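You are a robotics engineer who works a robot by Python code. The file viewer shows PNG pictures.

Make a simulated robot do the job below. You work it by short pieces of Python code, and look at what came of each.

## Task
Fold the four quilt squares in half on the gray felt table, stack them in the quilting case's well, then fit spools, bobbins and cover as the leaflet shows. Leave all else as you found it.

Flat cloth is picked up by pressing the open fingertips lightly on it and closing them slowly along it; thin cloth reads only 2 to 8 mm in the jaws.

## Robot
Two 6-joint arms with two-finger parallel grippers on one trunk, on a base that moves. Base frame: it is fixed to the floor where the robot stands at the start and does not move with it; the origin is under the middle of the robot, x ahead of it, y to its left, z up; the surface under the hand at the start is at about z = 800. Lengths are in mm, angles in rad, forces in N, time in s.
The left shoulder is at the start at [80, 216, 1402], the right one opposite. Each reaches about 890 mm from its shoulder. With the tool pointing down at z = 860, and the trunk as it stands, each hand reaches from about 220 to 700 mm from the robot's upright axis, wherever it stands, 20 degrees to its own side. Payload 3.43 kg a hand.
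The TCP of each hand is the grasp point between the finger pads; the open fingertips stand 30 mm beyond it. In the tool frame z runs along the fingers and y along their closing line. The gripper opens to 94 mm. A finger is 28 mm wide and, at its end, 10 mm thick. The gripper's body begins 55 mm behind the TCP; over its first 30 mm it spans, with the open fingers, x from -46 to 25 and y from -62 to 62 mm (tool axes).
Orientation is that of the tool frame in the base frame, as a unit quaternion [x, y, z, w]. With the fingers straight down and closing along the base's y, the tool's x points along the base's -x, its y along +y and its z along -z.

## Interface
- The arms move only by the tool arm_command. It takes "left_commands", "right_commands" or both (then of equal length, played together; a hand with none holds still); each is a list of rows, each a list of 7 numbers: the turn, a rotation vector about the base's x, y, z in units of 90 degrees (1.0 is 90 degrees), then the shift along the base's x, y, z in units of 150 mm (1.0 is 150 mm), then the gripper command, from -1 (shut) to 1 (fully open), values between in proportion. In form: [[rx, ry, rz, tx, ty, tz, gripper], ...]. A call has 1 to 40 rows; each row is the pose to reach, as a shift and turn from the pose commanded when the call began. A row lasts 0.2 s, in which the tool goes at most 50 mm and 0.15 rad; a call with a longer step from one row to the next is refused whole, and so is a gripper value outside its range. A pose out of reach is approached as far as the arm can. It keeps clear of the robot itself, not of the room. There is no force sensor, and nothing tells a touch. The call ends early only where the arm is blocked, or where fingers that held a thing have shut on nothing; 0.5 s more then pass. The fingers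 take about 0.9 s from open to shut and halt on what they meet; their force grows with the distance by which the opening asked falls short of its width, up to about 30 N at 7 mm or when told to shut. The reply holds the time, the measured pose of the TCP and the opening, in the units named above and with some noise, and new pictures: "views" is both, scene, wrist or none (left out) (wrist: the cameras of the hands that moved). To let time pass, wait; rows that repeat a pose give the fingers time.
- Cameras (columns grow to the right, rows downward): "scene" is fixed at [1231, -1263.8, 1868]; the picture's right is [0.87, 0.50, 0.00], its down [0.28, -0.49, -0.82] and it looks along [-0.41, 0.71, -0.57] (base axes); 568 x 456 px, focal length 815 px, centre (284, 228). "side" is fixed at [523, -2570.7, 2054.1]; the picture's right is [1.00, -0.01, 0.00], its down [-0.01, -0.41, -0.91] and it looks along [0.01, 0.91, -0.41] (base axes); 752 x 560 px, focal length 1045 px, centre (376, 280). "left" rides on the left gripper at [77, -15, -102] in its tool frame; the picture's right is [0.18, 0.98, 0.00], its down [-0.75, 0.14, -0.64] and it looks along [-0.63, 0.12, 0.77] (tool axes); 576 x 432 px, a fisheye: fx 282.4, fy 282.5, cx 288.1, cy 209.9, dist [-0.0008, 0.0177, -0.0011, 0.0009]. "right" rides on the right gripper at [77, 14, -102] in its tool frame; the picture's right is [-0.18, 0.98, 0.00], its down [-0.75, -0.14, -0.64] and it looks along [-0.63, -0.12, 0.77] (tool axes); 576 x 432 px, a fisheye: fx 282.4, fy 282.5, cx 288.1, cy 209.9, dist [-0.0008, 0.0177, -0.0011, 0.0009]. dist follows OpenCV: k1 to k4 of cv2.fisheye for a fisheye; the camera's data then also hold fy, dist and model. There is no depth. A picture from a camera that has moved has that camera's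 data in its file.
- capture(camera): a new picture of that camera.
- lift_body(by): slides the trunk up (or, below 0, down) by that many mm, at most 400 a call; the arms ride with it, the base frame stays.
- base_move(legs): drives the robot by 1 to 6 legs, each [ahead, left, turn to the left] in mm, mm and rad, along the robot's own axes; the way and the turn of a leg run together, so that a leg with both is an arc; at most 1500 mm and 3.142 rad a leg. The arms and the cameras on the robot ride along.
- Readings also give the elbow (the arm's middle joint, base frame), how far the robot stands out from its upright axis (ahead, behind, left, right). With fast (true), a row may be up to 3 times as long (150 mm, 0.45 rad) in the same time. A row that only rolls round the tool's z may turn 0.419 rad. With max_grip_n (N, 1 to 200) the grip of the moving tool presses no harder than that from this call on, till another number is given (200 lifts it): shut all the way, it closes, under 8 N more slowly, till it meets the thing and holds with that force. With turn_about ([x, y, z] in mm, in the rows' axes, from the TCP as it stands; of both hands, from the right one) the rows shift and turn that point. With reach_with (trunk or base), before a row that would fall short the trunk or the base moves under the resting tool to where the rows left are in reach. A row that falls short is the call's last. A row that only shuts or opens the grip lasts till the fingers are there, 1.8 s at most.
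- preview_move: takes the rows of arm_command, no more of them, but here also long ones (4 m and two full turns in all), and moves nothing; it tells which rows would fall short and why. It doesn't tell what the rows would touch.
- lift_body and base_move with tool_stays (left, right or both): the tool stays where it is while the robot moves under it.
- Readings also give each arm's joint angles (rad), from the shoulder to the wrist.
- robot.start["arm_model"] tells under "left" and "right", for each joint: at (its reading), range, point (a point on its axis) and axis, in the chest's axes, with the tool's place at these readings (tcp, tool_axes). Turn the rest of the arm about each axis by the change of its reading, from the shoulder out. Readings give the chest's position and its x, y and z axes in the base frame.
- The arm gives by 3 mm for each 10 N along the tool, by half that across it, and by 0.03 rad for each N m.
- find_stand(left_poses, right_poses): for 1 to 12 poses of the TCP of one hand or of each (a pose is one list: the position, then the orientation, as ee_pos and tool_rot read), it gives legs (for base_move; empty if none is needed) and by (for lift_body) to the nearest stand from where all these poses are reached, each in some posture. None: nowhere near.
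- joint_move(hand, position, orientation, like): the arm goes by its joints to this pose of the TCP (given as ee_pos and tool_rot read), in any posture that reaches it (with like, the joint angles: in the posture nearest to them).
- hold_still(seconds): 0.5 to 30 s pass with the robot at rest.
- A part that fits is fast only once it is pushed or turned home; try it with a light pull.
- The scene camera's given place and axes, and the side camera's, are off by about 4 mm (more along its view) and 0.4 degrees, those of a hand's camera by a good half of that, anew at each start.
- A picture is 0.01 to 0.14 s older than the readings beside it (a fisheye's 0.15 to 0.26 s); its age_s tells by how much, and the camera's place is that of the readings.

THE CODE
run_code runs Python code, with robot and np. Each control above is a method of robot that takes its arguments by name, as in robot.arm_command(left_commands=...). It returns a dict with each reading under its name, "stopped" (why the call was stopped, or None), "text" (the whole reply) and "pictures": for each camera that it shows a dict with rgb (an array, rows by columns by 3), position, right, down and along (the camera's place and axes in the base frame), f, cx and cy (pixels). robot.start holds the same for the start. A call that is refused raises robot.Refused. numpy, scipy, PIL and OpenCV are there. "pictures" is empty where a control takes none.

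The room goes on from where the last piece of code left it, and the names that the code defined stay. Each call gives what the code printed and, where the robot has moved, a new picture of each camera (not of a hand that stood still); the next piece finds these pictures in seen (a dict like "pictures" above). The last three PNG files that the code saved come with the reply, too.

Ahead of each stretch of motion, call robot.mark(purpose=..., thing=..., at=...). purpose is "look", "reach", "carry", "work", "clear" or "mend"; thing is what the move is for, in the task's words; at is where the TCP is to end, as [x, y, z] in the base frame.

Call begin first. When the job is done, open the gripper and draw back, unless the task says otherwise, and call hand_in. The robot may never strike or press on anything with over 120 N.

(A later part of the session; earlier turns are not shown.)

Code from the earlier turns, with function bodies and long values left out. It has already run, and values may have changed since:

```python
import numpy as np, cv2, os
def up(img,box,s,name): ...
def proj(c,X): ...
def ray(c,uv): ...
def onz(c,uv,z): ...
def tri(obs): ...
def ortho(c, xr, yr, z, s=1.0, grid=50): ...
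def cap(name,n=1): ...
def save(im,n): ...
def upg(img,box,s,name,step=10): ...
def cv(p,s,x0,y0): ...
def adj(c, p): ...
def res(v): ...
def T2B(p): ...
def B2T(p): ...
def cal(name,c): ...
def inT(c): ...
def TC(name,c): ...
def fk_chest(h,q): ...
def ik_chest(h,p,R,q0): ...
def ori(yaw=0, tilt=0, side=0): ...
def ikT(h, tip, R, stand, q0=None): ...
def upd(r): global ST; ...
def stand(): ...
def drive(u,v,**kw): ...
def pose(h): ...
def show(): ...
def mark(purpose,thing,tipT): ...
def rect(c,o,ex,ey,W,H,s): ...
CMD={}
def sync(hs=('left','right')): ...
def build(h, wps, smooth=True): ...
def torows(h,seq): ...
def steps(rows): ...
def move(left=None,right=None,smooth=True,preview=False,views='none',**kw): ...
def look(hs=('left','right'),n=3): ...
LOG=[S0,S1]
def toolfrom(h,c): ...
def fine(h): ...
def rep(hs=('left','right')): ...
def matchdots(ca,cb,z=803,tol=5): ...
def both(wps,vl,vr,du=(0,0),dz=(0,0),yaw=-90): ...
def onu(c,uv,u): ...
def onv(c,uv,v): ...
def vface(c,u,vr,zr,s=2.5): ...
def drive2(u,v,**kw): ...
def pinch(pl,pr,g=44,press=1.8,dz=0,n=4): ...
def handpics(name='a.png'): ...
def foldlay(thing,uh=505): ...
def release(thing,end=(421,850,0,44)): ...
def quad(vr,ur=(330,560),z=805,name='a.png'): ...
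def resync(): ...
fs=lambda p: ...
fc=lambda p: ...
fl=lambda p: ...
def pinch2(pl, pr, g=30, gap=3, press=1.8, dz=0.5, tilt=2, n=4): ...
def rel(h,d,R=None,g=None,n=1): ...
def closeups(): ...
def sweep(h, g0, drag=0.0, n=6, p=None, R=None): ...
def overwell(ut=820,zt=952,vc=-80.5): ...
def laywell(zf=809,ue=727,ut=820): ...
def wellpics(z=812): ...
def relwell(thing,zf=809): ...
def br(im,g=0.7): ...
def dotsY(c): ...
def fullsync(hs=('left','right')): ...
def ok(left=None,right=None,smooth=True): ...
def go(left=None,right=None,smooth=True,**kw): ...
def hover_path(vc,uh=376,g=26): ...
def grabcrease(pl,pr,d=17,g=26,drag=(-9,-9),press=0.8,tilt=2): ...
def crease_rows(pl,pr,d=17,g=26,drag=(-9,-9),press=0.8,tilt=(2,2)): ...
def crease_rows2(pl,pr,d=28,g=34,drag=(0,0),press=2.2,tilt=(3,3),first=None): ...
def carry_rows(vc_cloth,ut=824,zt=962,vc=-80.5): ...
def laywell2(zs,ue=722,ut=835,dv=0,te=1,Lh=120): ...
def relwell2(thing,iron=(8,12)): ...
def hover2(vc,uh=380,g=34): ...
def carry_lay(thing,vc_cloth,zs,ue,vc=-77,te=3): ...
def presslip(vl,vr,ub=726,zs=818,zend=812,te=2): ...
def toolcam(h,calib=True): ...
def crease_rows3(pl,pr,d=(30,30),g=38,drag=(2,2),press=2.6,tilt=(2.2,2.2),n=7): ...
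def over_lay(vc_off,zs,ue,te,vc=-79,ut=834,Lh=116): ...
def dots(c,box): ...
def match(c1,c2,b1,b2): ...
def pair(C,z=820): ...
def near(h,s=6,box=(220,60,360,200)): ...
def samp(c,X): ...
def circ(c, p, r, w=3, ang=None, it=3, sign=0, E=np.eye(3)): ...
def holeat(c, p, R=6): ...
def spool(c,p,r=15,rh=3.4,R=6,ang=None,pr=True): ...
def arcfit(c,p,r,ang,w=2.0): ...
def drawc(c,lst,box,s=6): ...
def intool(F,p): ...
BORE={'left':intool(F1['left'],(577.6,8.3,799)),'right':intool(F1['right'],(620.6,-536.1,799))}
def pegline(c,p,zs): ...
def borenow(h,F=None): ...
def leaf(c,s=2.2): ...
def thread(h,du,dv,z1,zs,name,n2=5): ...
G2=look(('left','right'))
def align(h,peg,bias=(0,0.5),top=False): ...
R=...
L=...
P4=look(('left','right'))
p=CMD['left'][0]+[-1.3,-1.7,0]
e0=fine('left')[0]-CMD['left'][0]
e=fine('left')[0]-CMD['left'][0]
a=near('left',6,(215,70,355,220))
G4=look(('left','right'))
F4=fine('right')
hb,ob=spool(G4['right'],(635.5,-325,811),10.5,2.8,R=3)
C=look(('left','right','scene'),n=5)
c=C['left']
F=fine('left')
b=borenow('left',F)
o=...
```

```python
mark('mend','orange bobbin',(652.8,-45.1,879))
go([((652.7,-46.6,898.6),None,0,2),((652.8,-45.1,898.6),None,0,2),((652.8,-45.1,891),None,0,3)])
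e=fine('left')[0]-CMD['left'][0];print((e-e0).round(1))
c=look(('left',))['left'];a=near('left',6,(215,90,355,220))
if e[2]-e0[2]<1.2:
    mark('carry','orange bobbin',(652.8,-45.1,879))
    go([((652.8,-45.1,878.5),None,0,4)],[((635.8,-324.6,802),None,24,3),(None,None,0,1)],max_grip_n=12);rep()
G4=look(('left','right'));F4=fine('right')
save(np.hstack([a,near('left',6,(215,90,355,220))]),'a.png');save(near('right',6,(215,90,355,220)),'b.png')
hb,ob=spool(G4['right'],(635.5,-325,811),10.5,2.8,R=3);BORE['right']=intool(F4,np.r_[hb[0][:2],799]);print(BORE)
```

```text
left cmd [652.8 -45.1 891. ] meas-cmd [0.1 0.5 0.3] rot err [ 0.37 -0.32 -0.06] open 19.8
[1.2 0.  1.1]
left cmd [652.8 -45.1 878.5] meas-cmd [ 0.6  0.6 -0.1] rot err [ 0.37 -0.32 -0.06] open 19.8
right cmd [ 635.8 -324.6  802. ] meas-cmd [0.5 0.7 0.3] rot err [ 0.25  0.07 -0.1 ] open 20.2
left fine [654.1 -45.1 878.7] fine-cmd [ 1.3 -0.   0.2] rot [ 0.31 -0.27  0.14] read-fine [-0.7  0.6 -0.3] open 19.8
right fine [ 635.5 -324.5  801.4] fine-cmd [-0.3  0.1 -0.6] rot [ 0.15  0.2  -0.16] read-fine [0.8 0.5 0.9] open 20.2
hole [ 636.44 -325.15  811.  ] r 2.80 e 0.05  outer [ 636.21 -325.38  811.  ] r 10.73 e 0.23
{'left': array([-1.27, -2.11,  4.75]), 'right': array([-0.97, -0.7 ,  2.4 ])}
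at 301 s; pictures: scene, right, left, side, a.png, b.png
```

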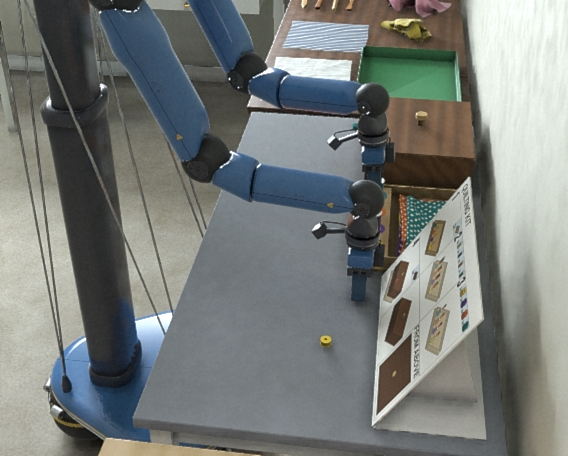

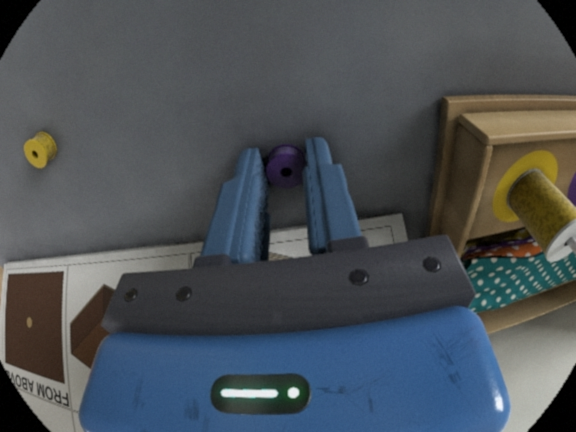

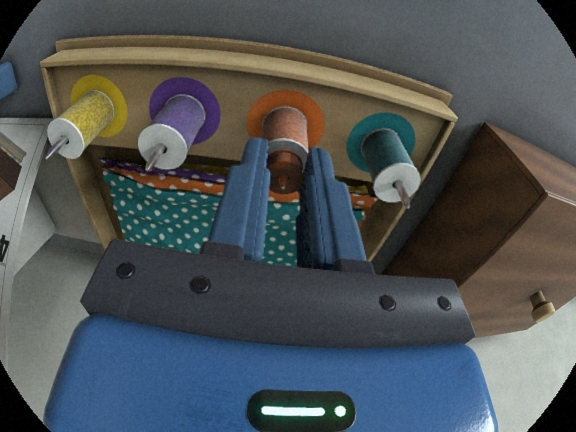

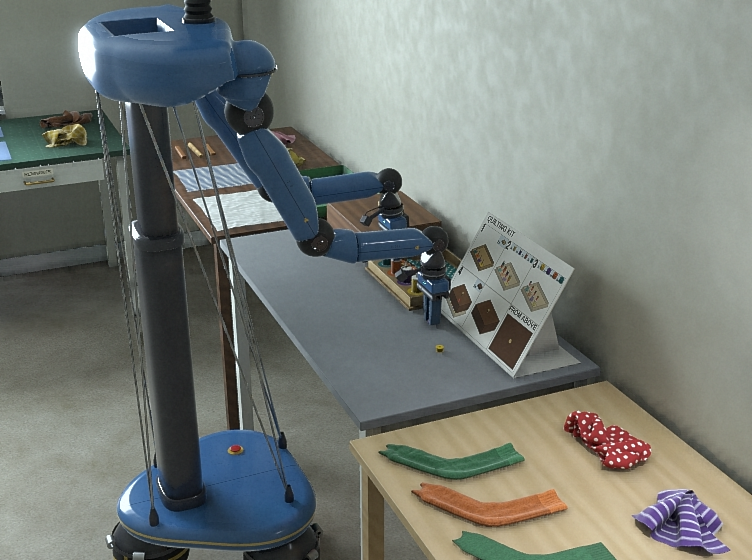

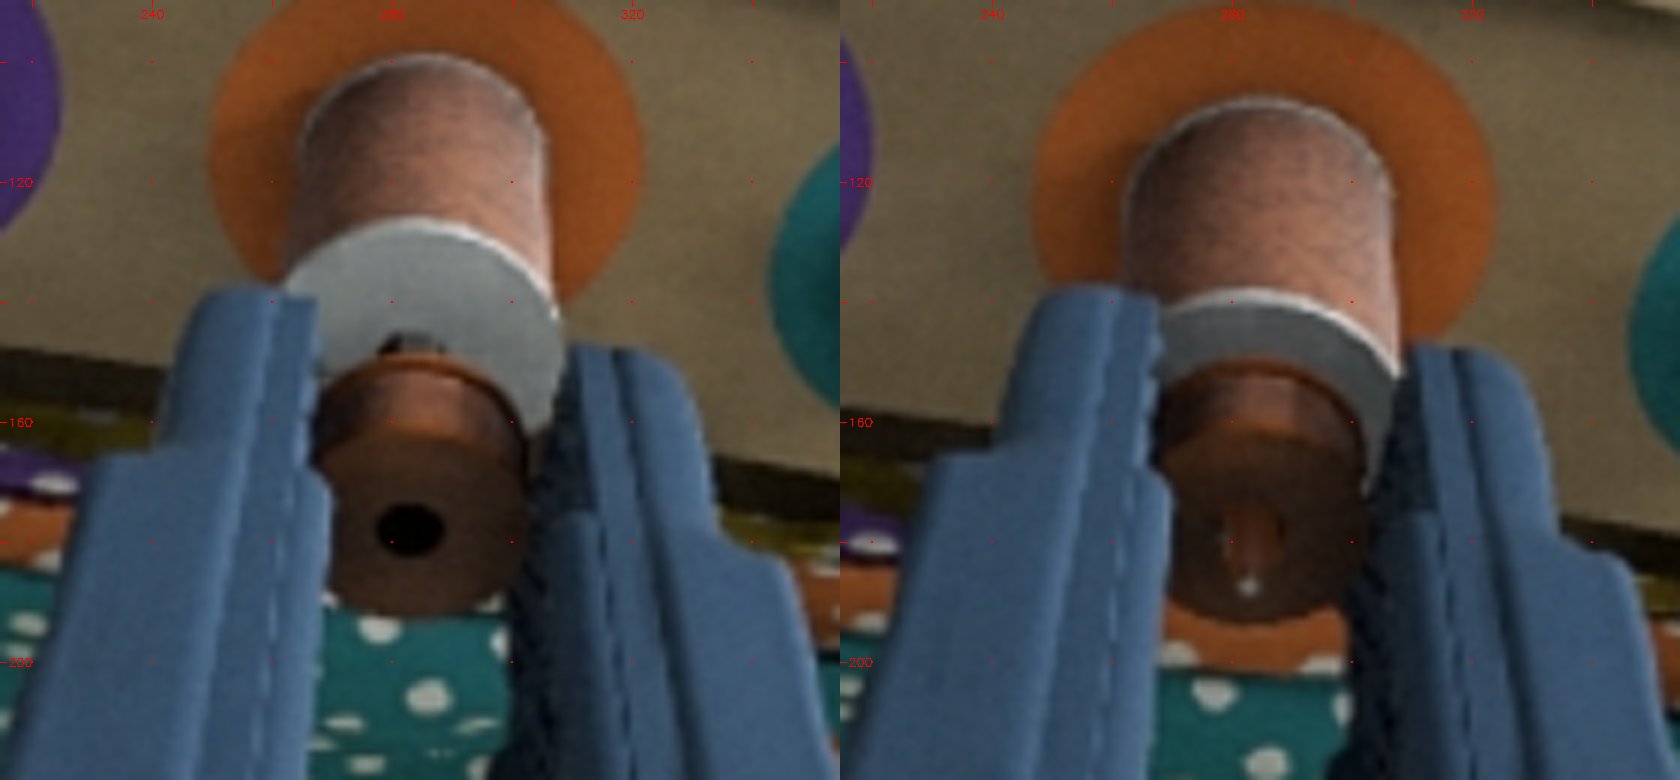

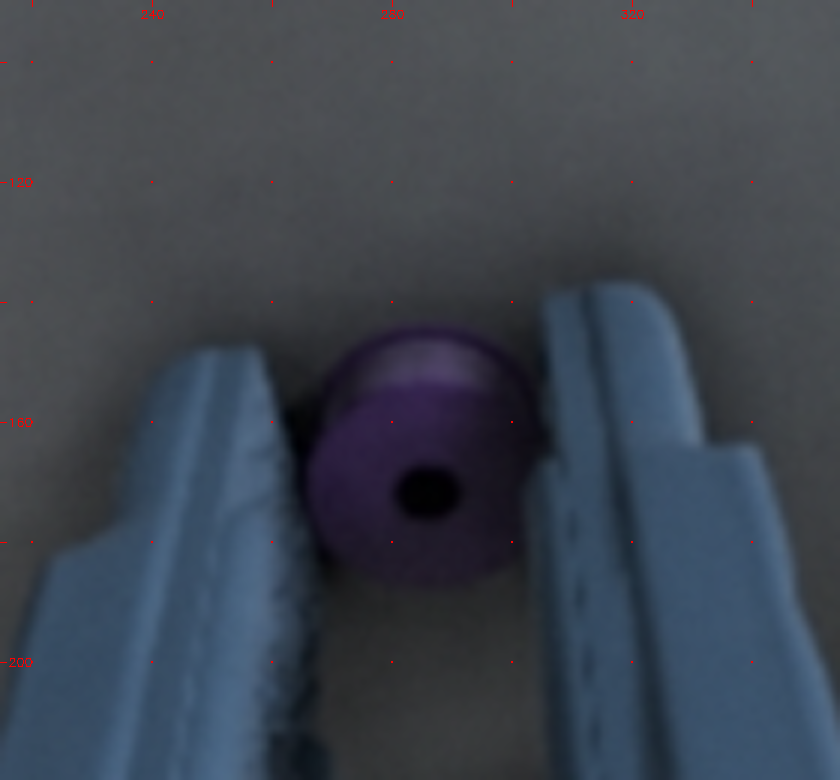

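```python
tb=onz(G2['left'],np.array([455.,215.]),812.5);ht,ot=spool(G2['left'],tb,10.5,2.9,R=4)
hb,ob=spool(G4['right'],(635.5,-325,812),10.5,2.8,R=3);BORE['right']=intool(F4,np.r_[hb[0][:2],799]);print(BORE)
go([((654.3,-45.1,876.8),None,0,2)]);rep(('left',))
mark('clear','orange bobbin',(654,-45,905))
go([(None,None,34,1)])
mark('carry','purple bobbin',(655.7,-115,905))
tx,ty=ht[0][:2]
L=[((652,-45,903),None,34,2),((625,20,916),None,34,3),((580,180,905),None,34,4),((571,350,875),None,34,5),((tx-2.5,ty+2.2,843),None,34,4),(None,None,34,1)]
R=[((635.8,-324.6,830),None,0,2),((633,-315,885),None,0,3),((640,-240,914),None,0,4),((653,-135,912),None,0,4),((655.8,-115.2,905),None,0,4),(None,None,0,2)]
go(L,R);rep()
P5=look(('left','right'))
save(np.hstack([near('left',6,(215,70,355,220)),near('right',6,(215,70,355,220))]),'a.png')
def bobcheck(h,c,peg,zr):
    F=fine(h);b=borenow(h,F);print('bore',b.round(2))
    h_,o_=spool(c,b+[0,0,zr-818],10.5,2.9,R=3)
    o=circ(c,(peg[0],peg[1],zr),26,3,ang=np.r_[90:271:4]);print('disc',o[0].round(2),o[1:3])
    o2=circ(c,(peg[0],peg[1],zr+45),15.1,2,ang=np.r_[80:281:4]);print('spool',o2[0].round(2),o2[1:3]);return o[0]-h_[0]
print(bobcheck('right',P5['right'],(655.4,-115.4),830))
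ht,ot=spool(P5['left'],(tx,ty,812.7),10.5,2.9)
```

```text
hole [580.16 421.15 812.5 ] r 2.84 e 0.09  outer [579.92 421.09 812.5 ] r 10.40 e 0.11
hole [ 635.82 -325.03  812.  ] r 2.77 e 0.05  outer [ 635.6  -324.96  812.  ] r 10.57 e 0.16
{'left': array([-1.27, -2.11,  4.75]), 'right': array([-0.36, -0.58,  2.4 ])}
left cmd [654.3 -45.1 876.8] meas-cmd [-0.9  0.5 -0.4] rot err [ 0.41 -0.1  -0.06] open 19.8
left fine [654.1 -45.2 876.5] fine-cmd [-0.2 -0.1 -0.3] rot [ 0.27 -0.04  0.1 ] read-fine [-0.7  0.6 -0.1] open 19.8
left cmd [654.3 -45.1 876.8] meas-cmd [-0.8  0.6 -1. ] rot err [ 0.41 -0.1  -0.06] open 33.8
left cmd [577.7 423.4 843. ] meas-cmd [-0.9  0.4 -0.7] rot err [ 0.41 -0.1  -0.06] open 33.8
right cmd [ 655.8 -115.2  905. ] meas-cmd [-0.   0.9  0.5] rot err [ 0.25  0.07 -0.1 ] open 20.0
left fine [577.4 423.1 842.3] fine-cmd [-0.2 -0.3 -0.7] rot [ 0.26 -0.03  0.1 ] read-fine [-0.7  0.6 -0. ] open 33.8
right fine [ 654.8 -114.8  904.7] fine-cmd [-1.   0.4 -0.3] rot [ 0.13  0.21 -0.13] read-fine [1.  0.6 0.8] open 20.0
bore [ 655.14 -115.41  902.29]
hole [ 655.78 -115.9   914.29] r 2.86 e 0.07  outer [ 655.52 -115.82  914.29] r 10.44 e 0.13
disc [ 655.55 -116.27  830.  ] (np.float64(26.1334894347888), np.float64(0.05241437059984974))
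spool [ 655.34 -115.24  875.  ] (np.float64(15.303865012912665), np.float64(0.10112579842406788))
[ -0.23  -0.36 -84.29]
hole [579.92 419.93 812.7 ] r 2.91 e 0.10  outer [579.83 419.91 812.7 ] r 10.34 e 0.09
at 307 s; pictures: scene, right, left, side, a.png
```

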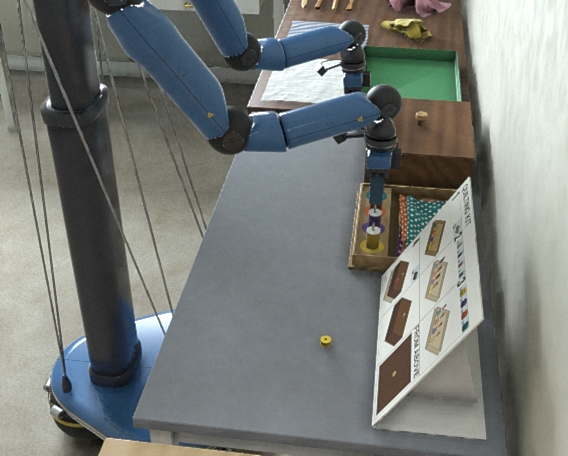

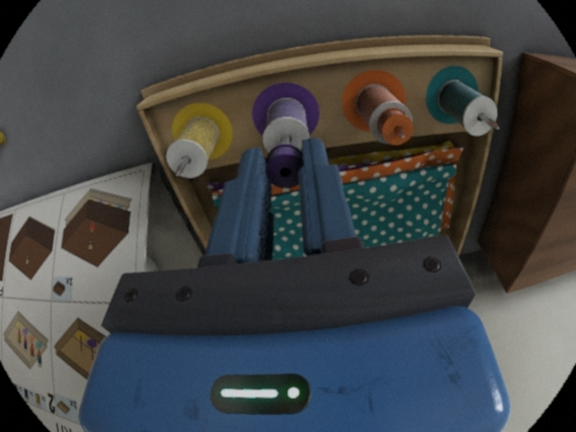

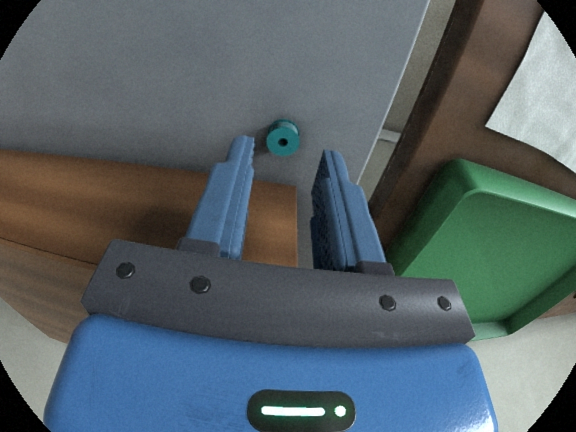

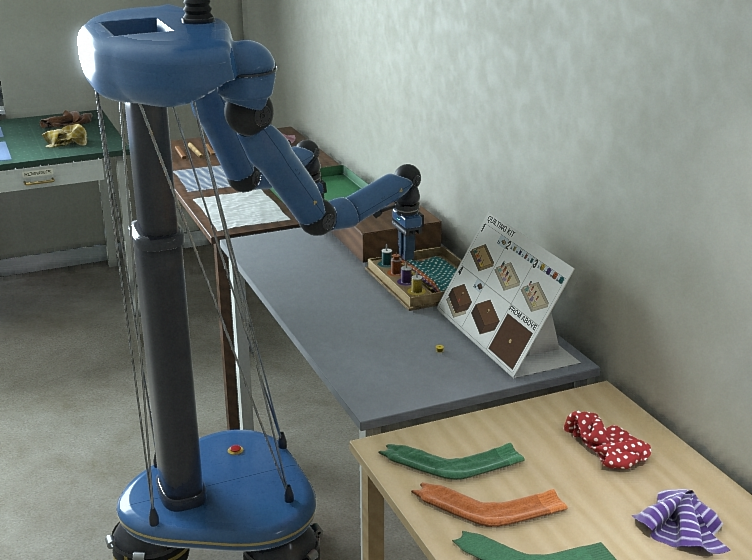

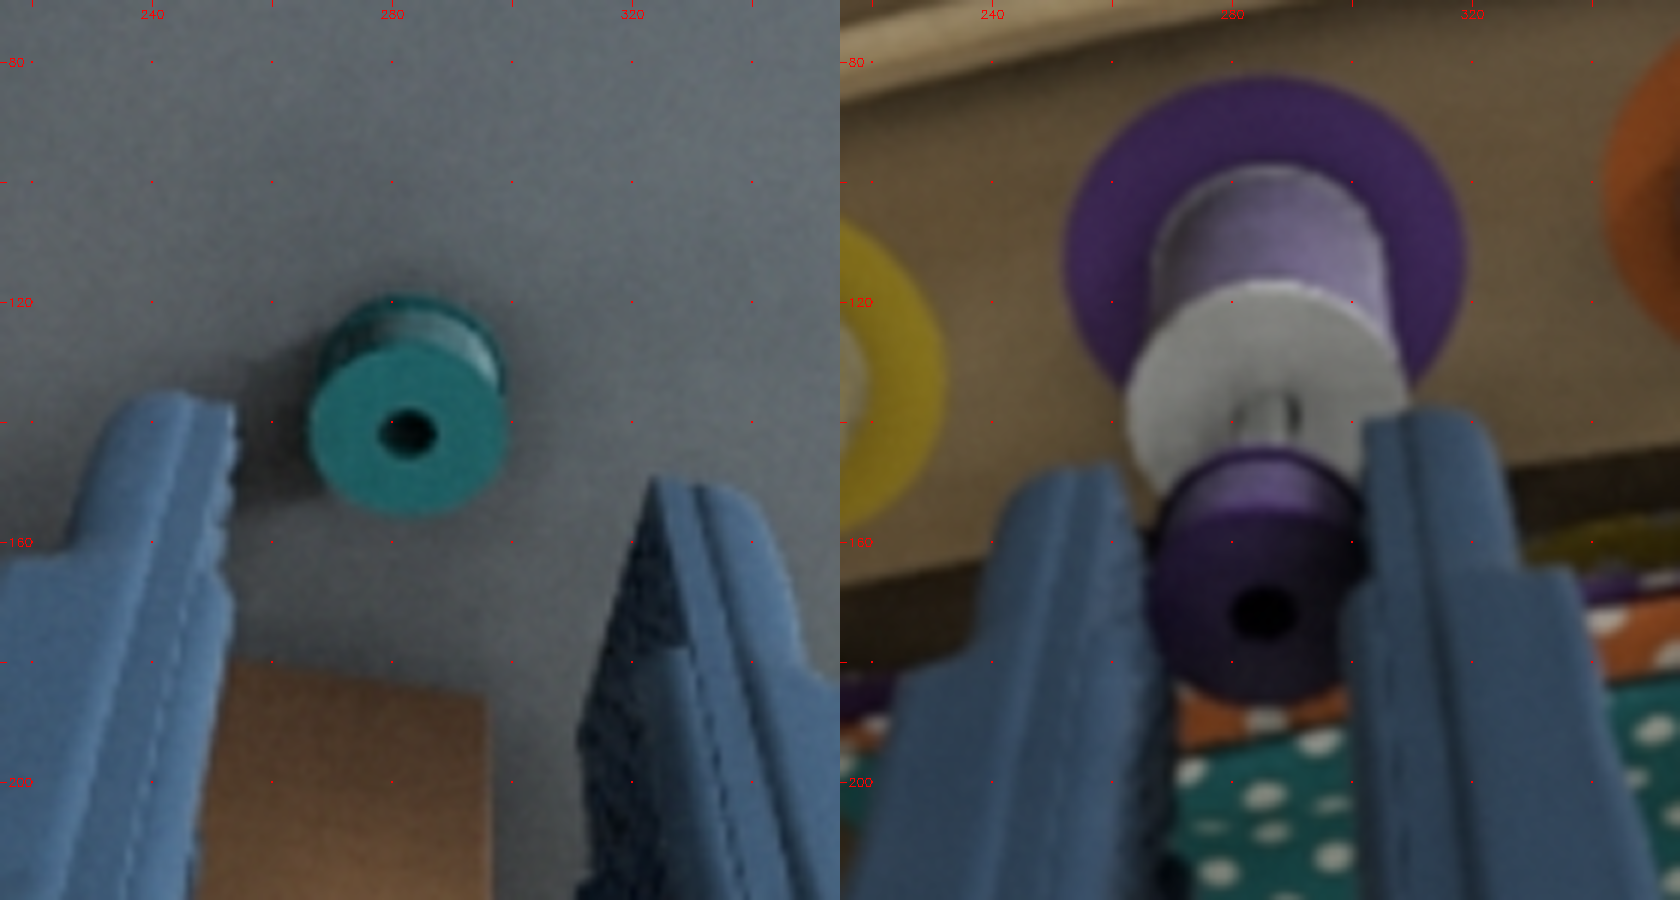

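```python
c=P5['right']
def zfit(c,peg,r,z0,ang=None):
    z=z0
    for i in range(4):
        o=circ(c,(peg[0],peg[1],z),r,1.6,ang=ang);d=o[0]-c['position'];t=np.array(peg)-c['position'][:2]
        k=(t@d[:2])/(d[:2]@d[:2]);X=c['position']+k*d;z=X[2]
    return X.round(1),round(o[1]*k,2),round(o[2],2)
D={}
for nm,v in(('t',24),('o',-46),('y',-186)):
    o=circ(c,(655.5,v,830),26,3,ang=np.r_[100:261:4]);D[nm]=o[0][:2];print(nm,o[0].round(1),round(o[1],2))
print('teal spool',zfit(c,D['t'],15,875));print('yellow spool',zfit(c,D['y'],15,875));print('orange bobbin',zfit(c,D['o'],10.4,886))
save(upg(LOG[-1]['right']['rgb'],(330,60,510,160),8,None,step=20),'a.png')
```

```text
t [655.   24.3 830. ] 25.95
o [655.2 -45.9 830. ] 26.1
y [ 655.5 -186.7  830. ] 26.1
teal spool (array([655.7,  23.9, 873.4]), np.float64(15.38), np.float64(0.12))
yellow spool (array([ 656.2, -186.2,  873.6]), np.float64(15.7), np.float64(0.17))
orange bobbin (array([655.1, -45.8, 884.9]), np.float64(10.41), np.float64(0.1))
at 307 s; pictures: a.png
```

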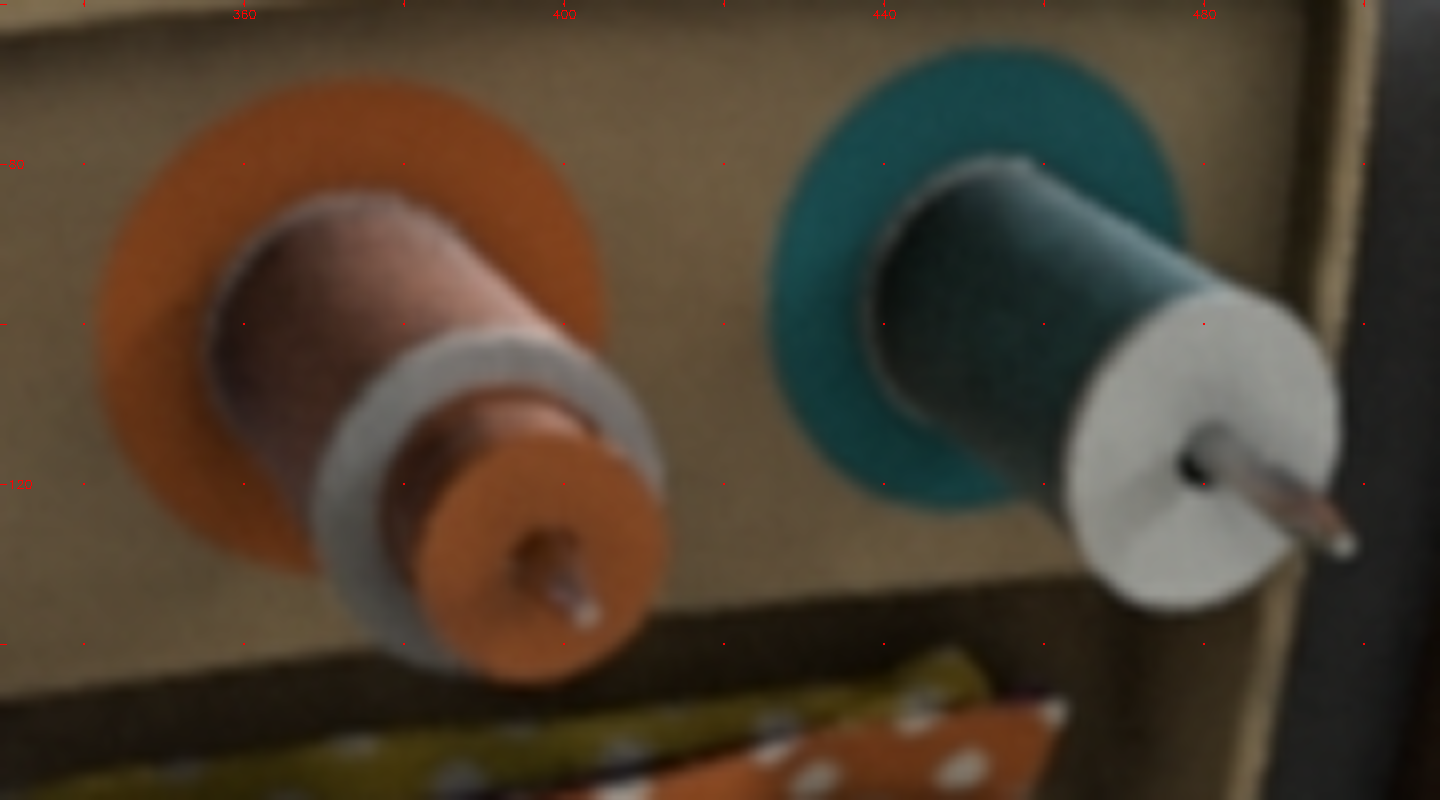

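```python
p=CMD['right'][0]+[-0.1,-0.1,0];e0=fine('right')[0]-CMD['right'][0]
mark('carry','purple bobbin',(p[0],p[1],874.5))
go([((578.6,422.4,822),ori(0,7),32,2),((578.8,422.4,804.2),None,30,3)],[((p[0],p[1],900),None,0,2),((p[0],p[1],889.5),None,0,3)])
e=fine('right')[0]-CMD['right'][0];print((e-e0).round(1))
c=look(('right',))['right'];a=near('right',6,(215,90,355,220))
if e[2]-e0[2]<1.5:
    go([((578.8,422.4,804.2),None,24,3),(None,None,0,1)],[((p[0],p[1],873),None,0,4)],max_grip_n=12);rep()
G5=look(('left','right'));F5=fine('left')
save(np.hstack([a,near('right',6,(215,90,355,220))]),'a.png');save(near('left',6,(215,90,355,220)),'b.png')
hb,ob=spool(G5['left'],(580,420,812.7),10.5,2.9,R=3);BORE['left']=intool(F5,np.r_[hb[0][:2],800.7]);print(BORE)
```

```text
left cmd [578.8 422.4 804.2] meas-cmd [-1.1  0.8 -0.3] rot err [ 0.36 -0.19 -0.03] open 30.8
right cmd [ 655.7 -115.3  889.5] meas-cmd [0.1 1.2 0.2] rot err [ 0.25  0.07 -0.1 ] open 20.0
[ 0.4  0.4 -0.4]
left cmd [578.8 422.4 804.2] meas-cmd [-0.7  0.9 -0.9] rot err [ 0.27 -0.06 -0.04] open 20.0
right cmd [ 655.7 -115.3  873. ] meas-cmd [0.1 1.2 1.6] rot err [ 0.22 -0.04 -0.1 ] open 20.0
left fine [578.8 422.9 803.4] fine-cmd [-0.   0.5 -0.8] rot [ 0.22 -0.03  0.09] read-fine [-0.7  0.4 -0. ] open 20.0
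right fine [ 655.  -114.6  873.7] fine-cmd [-0.7  0.7  0.7] rot [ 0.15  0.09 -0.15] read-fine [0.9 0.5 0.9] open 20.0
hole [580.05 420.5  812.7 ] r 2.82 e 0.08  outer [579.86 420.62 812.7 ] r 10.26 e 0.20
{'left': array([-0.94, -2.38,  2.79]), 'right': array([-0.36, -0.58,  2.4 ])}
at 309 s; pictures: scene, right, left, side, a.png, b.png
```

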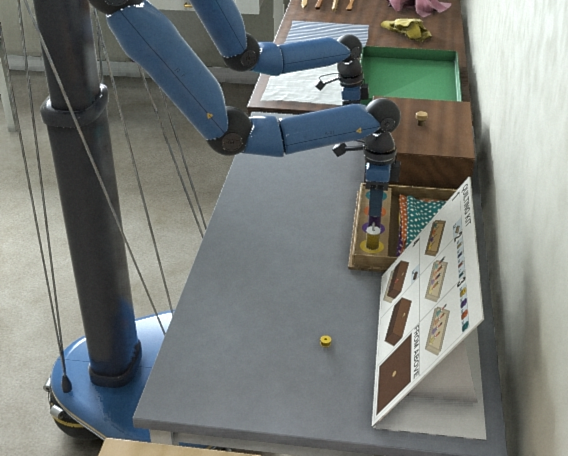

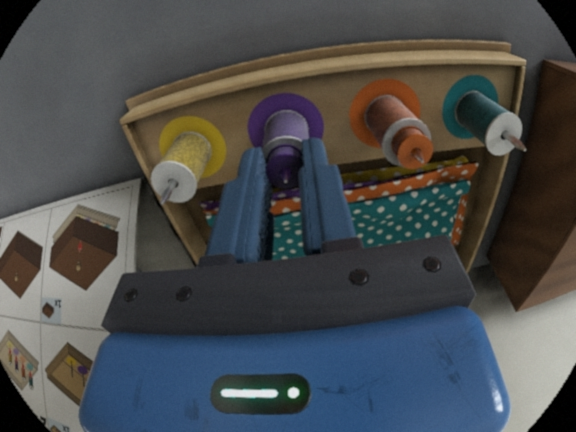

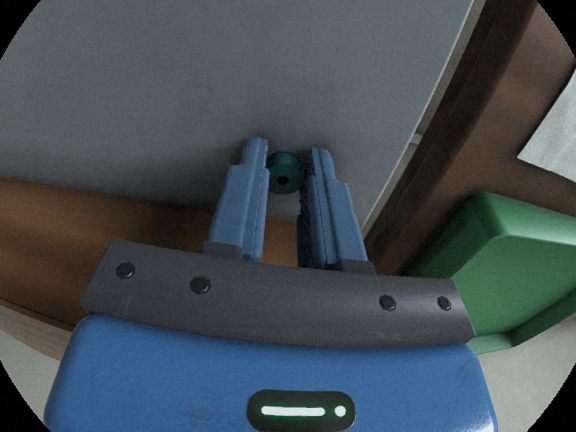

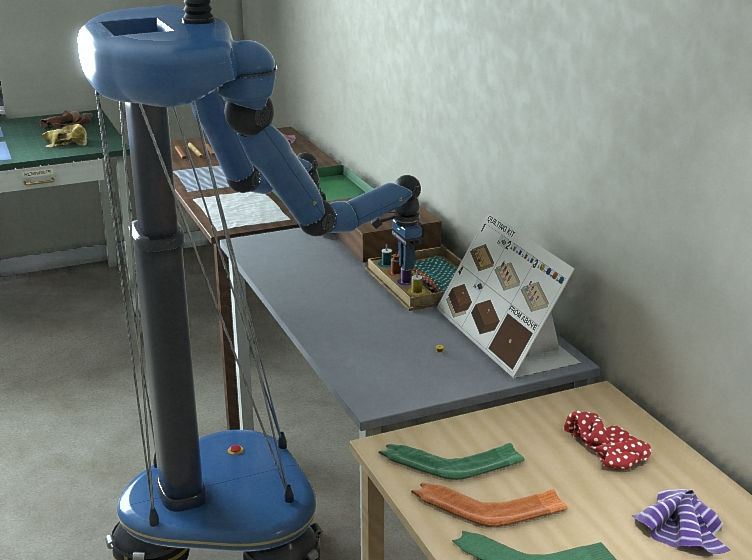

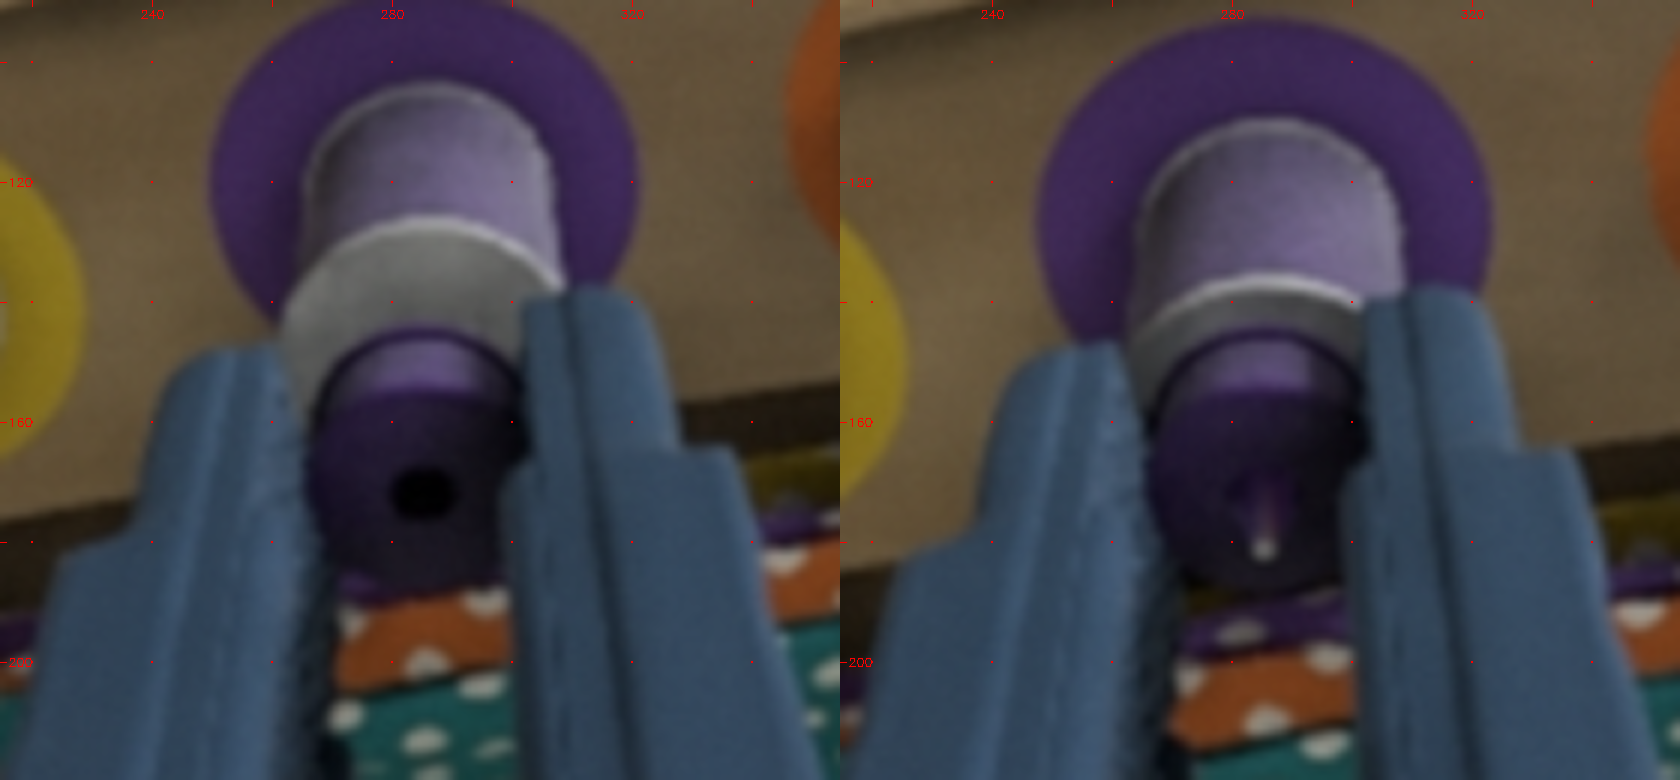

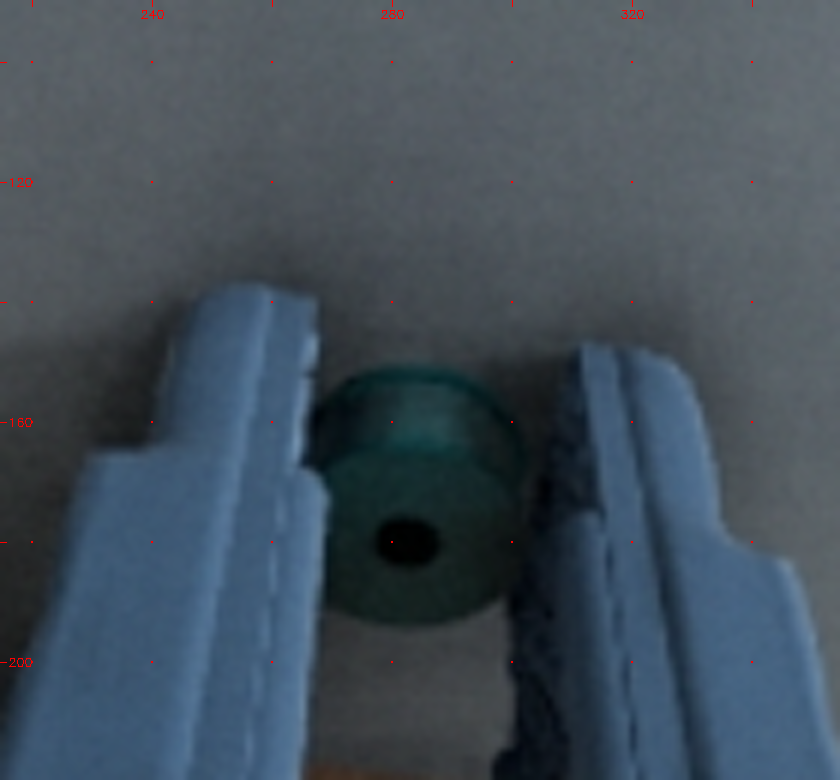

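```python
mark('clear','purple bobbin',(655,-115,905))
go(right=[(None,None,34,1)])
mark('carry','teal bobbin',(653.6,25.4,906))
R=[((654,-116,903),None,34,2),((632,-165,913),None,34,3),((598,-320,895),None,34,4),((585,-440,865),None,34,4),((583,-478.7,842),None,34,3),(None,None,34,4)]
L=[((577,418,845),None,0,3),((574,360,892),None,0,3),((596,200,916),None,0,4),((642,55,915),None,0,4),((653.6,25.4,906),None,0,4),(None,None,0,2)]
go(L,R);rep()
P6=look(('left','right'))
save(np.hstack([near('left',6,(215,70,355,220)),near('right',6,(215,70,355,220))]),'a.png')
c=P6['left'];b=borenow('left');print(b.round(2));h_,o_=spool(c,b+[0,0,12],10.5,2.9,R=3)
o=circ(c,(654.7,23,831.5),26,3,ang=np.r_[90:271:4]);print('disc',o[0].round(2),o[1:3])
o2=circ(c,(654.7,23,874.7),15.1,2,ang=np.r_[80:281:4]);print('spool',o2[0].round(2),o2[1:3])
hy,oy=spool(P6['right'],(583,-479,812),10.5,2.8)
```

```text
right cmd [ 655.7 -115.3  873. ] meas-cmd [-1.1  1.2 -0.1] rot err [ 0.25  0.07 -0.1 ] open 34.0
left cmd [653.6  25.4 906. ] meas-cmd [-0.8  0.  -0.4] rot err [ 0.27 -0.06 -0.04] open 20.0
right cmd [ 583.  -478.7  842. ] meas-cmd [-0.   0.5  0.1] rot err [ 0.22 -0.04 -0.1 ] open 34.0
left fine [653.7  24.9 905.7] fine-cmd [ 0.1 -0.5 -0.3] rot [ 0.19 -0.06  0.1 ] read-fine [-0.9  0.5 -0.1] open 20.0
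right fine [ 582.3 -478.7  841.2] fine-cmd [-0.7 -0.  -0.8] rot [ 0.15  0.06 -0.15] read-fine [0.7 0.5 0.9] open 34.0
[655.02  22.52 903.06]
hole [655.12  22.56 915.06] r 2.83 e 0.10  outer [654.92  23.28 915.06] r 10.04 e 0.31
disc [654.56  22.59 831.5 ] (np.float64(26.109076404238046), np.float64(0.0578071626217226))
spool [654.59  22.57 874.7 ] (np.float64(14.976162319841611), np.float64(0.0996650005171098))
hole [ 583.9  -478.62  812.  ] r 2.62 e 0.05  outer [ 583.8  -478.64  812.  ] r 10.50 e 0.09
at 314 s; pictures: scene, right, left, side, a.png
```

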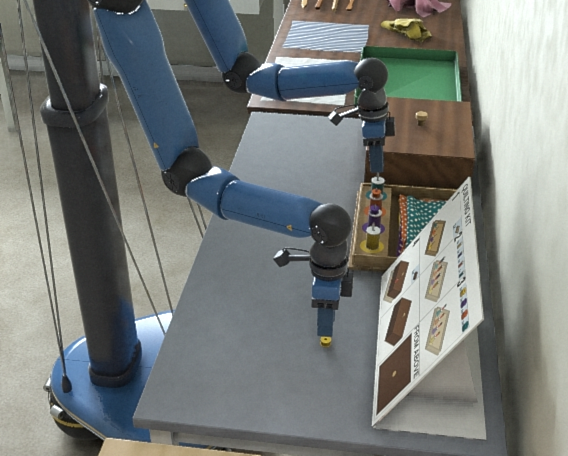

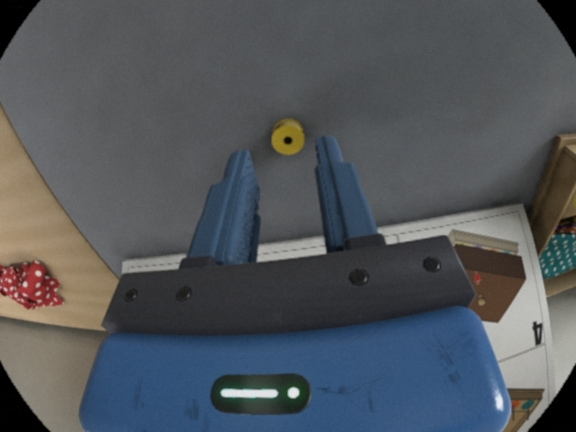

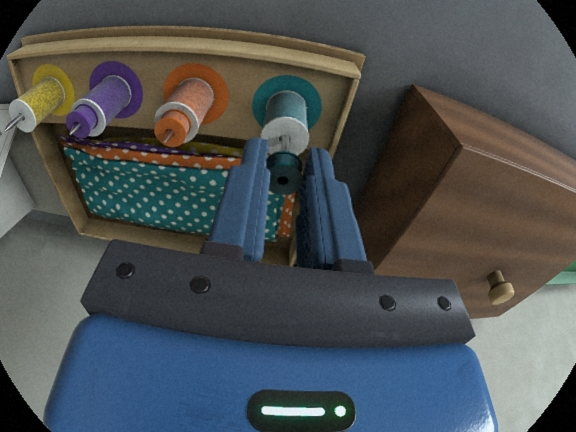

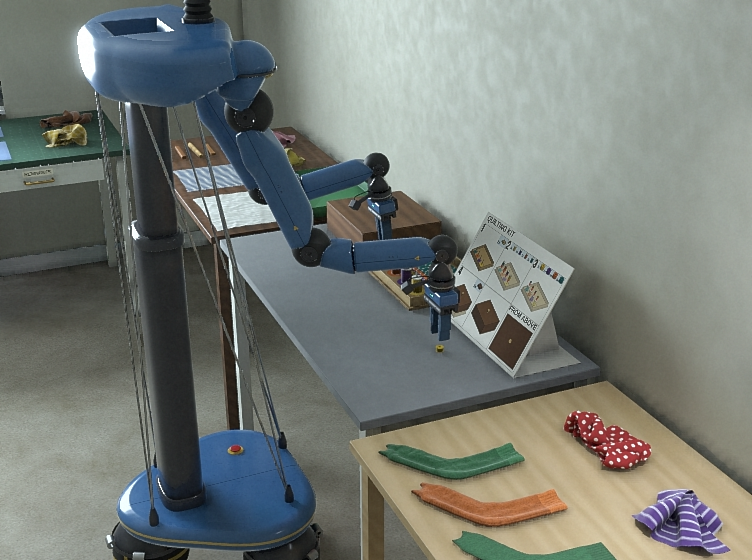

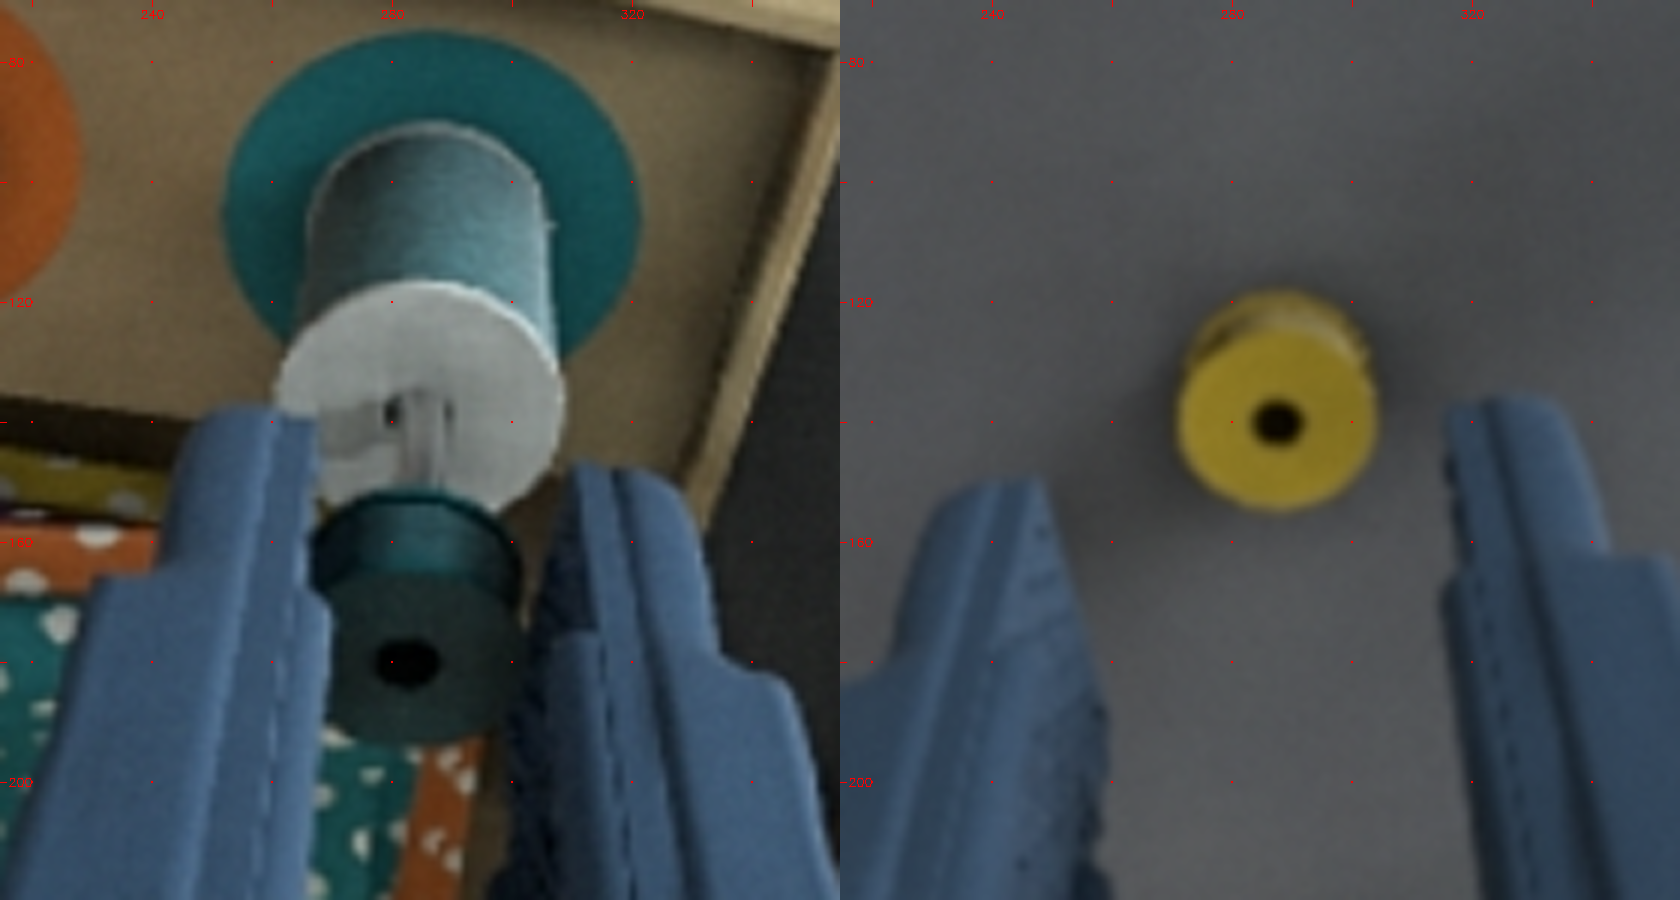

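```python
p=CMD['left'][0]+[-0.1,0.0,0];e0=fine('left')[0]-CMD['left'][0]
mark('carry','teal bobbin',(p[0],p[1],876))
go([((p[0],p[1],902),None,0,2),((p[0],p[1],891.5),None,0,3)],[((584.2,-478.2,820),None,32,2),((584.2,-478.2,802),None,30,3)])
e=fine('left')[0]-CMD['left'][0];print((e-e0).round(1))
c=look(('left',))['left'];a=near('left',6,(215,90,355,220))
if e[2]-e0[2]<1.5:
    go([((p[0],p[1],874.8),None,0,4)],[((584.2,-478.2,802),None,24,3),(None,None,0,1)],max_grip_n=12);rep()
G6=look(('left','right'));F6=fine('right')
save(np.hstack([a,near('left',6,(215,90,355,220))]),'a.png');save(near('right',6,(215,90,355,220)),'b.png')
hb,ob=spool(G6['right'],(584,-478.6,812),10.5,2.8,R=3);BORE['right']=intool(F6,np.r_[hb[0][:2],800]);print(BORE)
```

```text
left cmd [653.5  25.4 891.5] meas-cmd [-0.7  0.8 -0.2] rot err [ 0.27 -0.06 -0.04] open 20.0
right cmd [ 584.2 -478.2  802. ] meas-cmd [0.2 1.1 0.7] rot err [ 0.22 -0.04 -0.1 ] open 31.0
[0.  0.8 0.3]
left cmd [653.5  25.4 874.8] meas-cmd [-1.   0.3  1.3] rot err [ 0.27 -0.06 -0.04] open 20.0
right cmd [ 584.2 -478.2  802. ] meas-cmd [-0.4  0.8  0.3] rot err [ 0.25  0.07 -0.1 ] open 20.0
left fine [653.3  25.3 876.2] fine-cmd [-0.2 -0.1  1.4] rot [ 0.19 -0.08  0.1 ] read-fine [-0.8  0.4 -0.1] open 20.0
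right fine [ 583.  -477.9  801.3] fine-cmd [-1.2  0.3 -0.7] rot [ 0.17  0.12 -0.13] read-fine [0.8 0.6 1. ] open 20.0
hole [ 583.8  -478.85  812.  ] r 2.76 e 0.05  outer [ 583.66 -479.49  812.  ] r 10.24 e 0.25
{'left': array([-0.94, -2.38,  2.79]), 'right': array([-0.8 , -0.92,  1.29])}
at 316 s; pictures: scene, right, left, side, a.png, b.png
```

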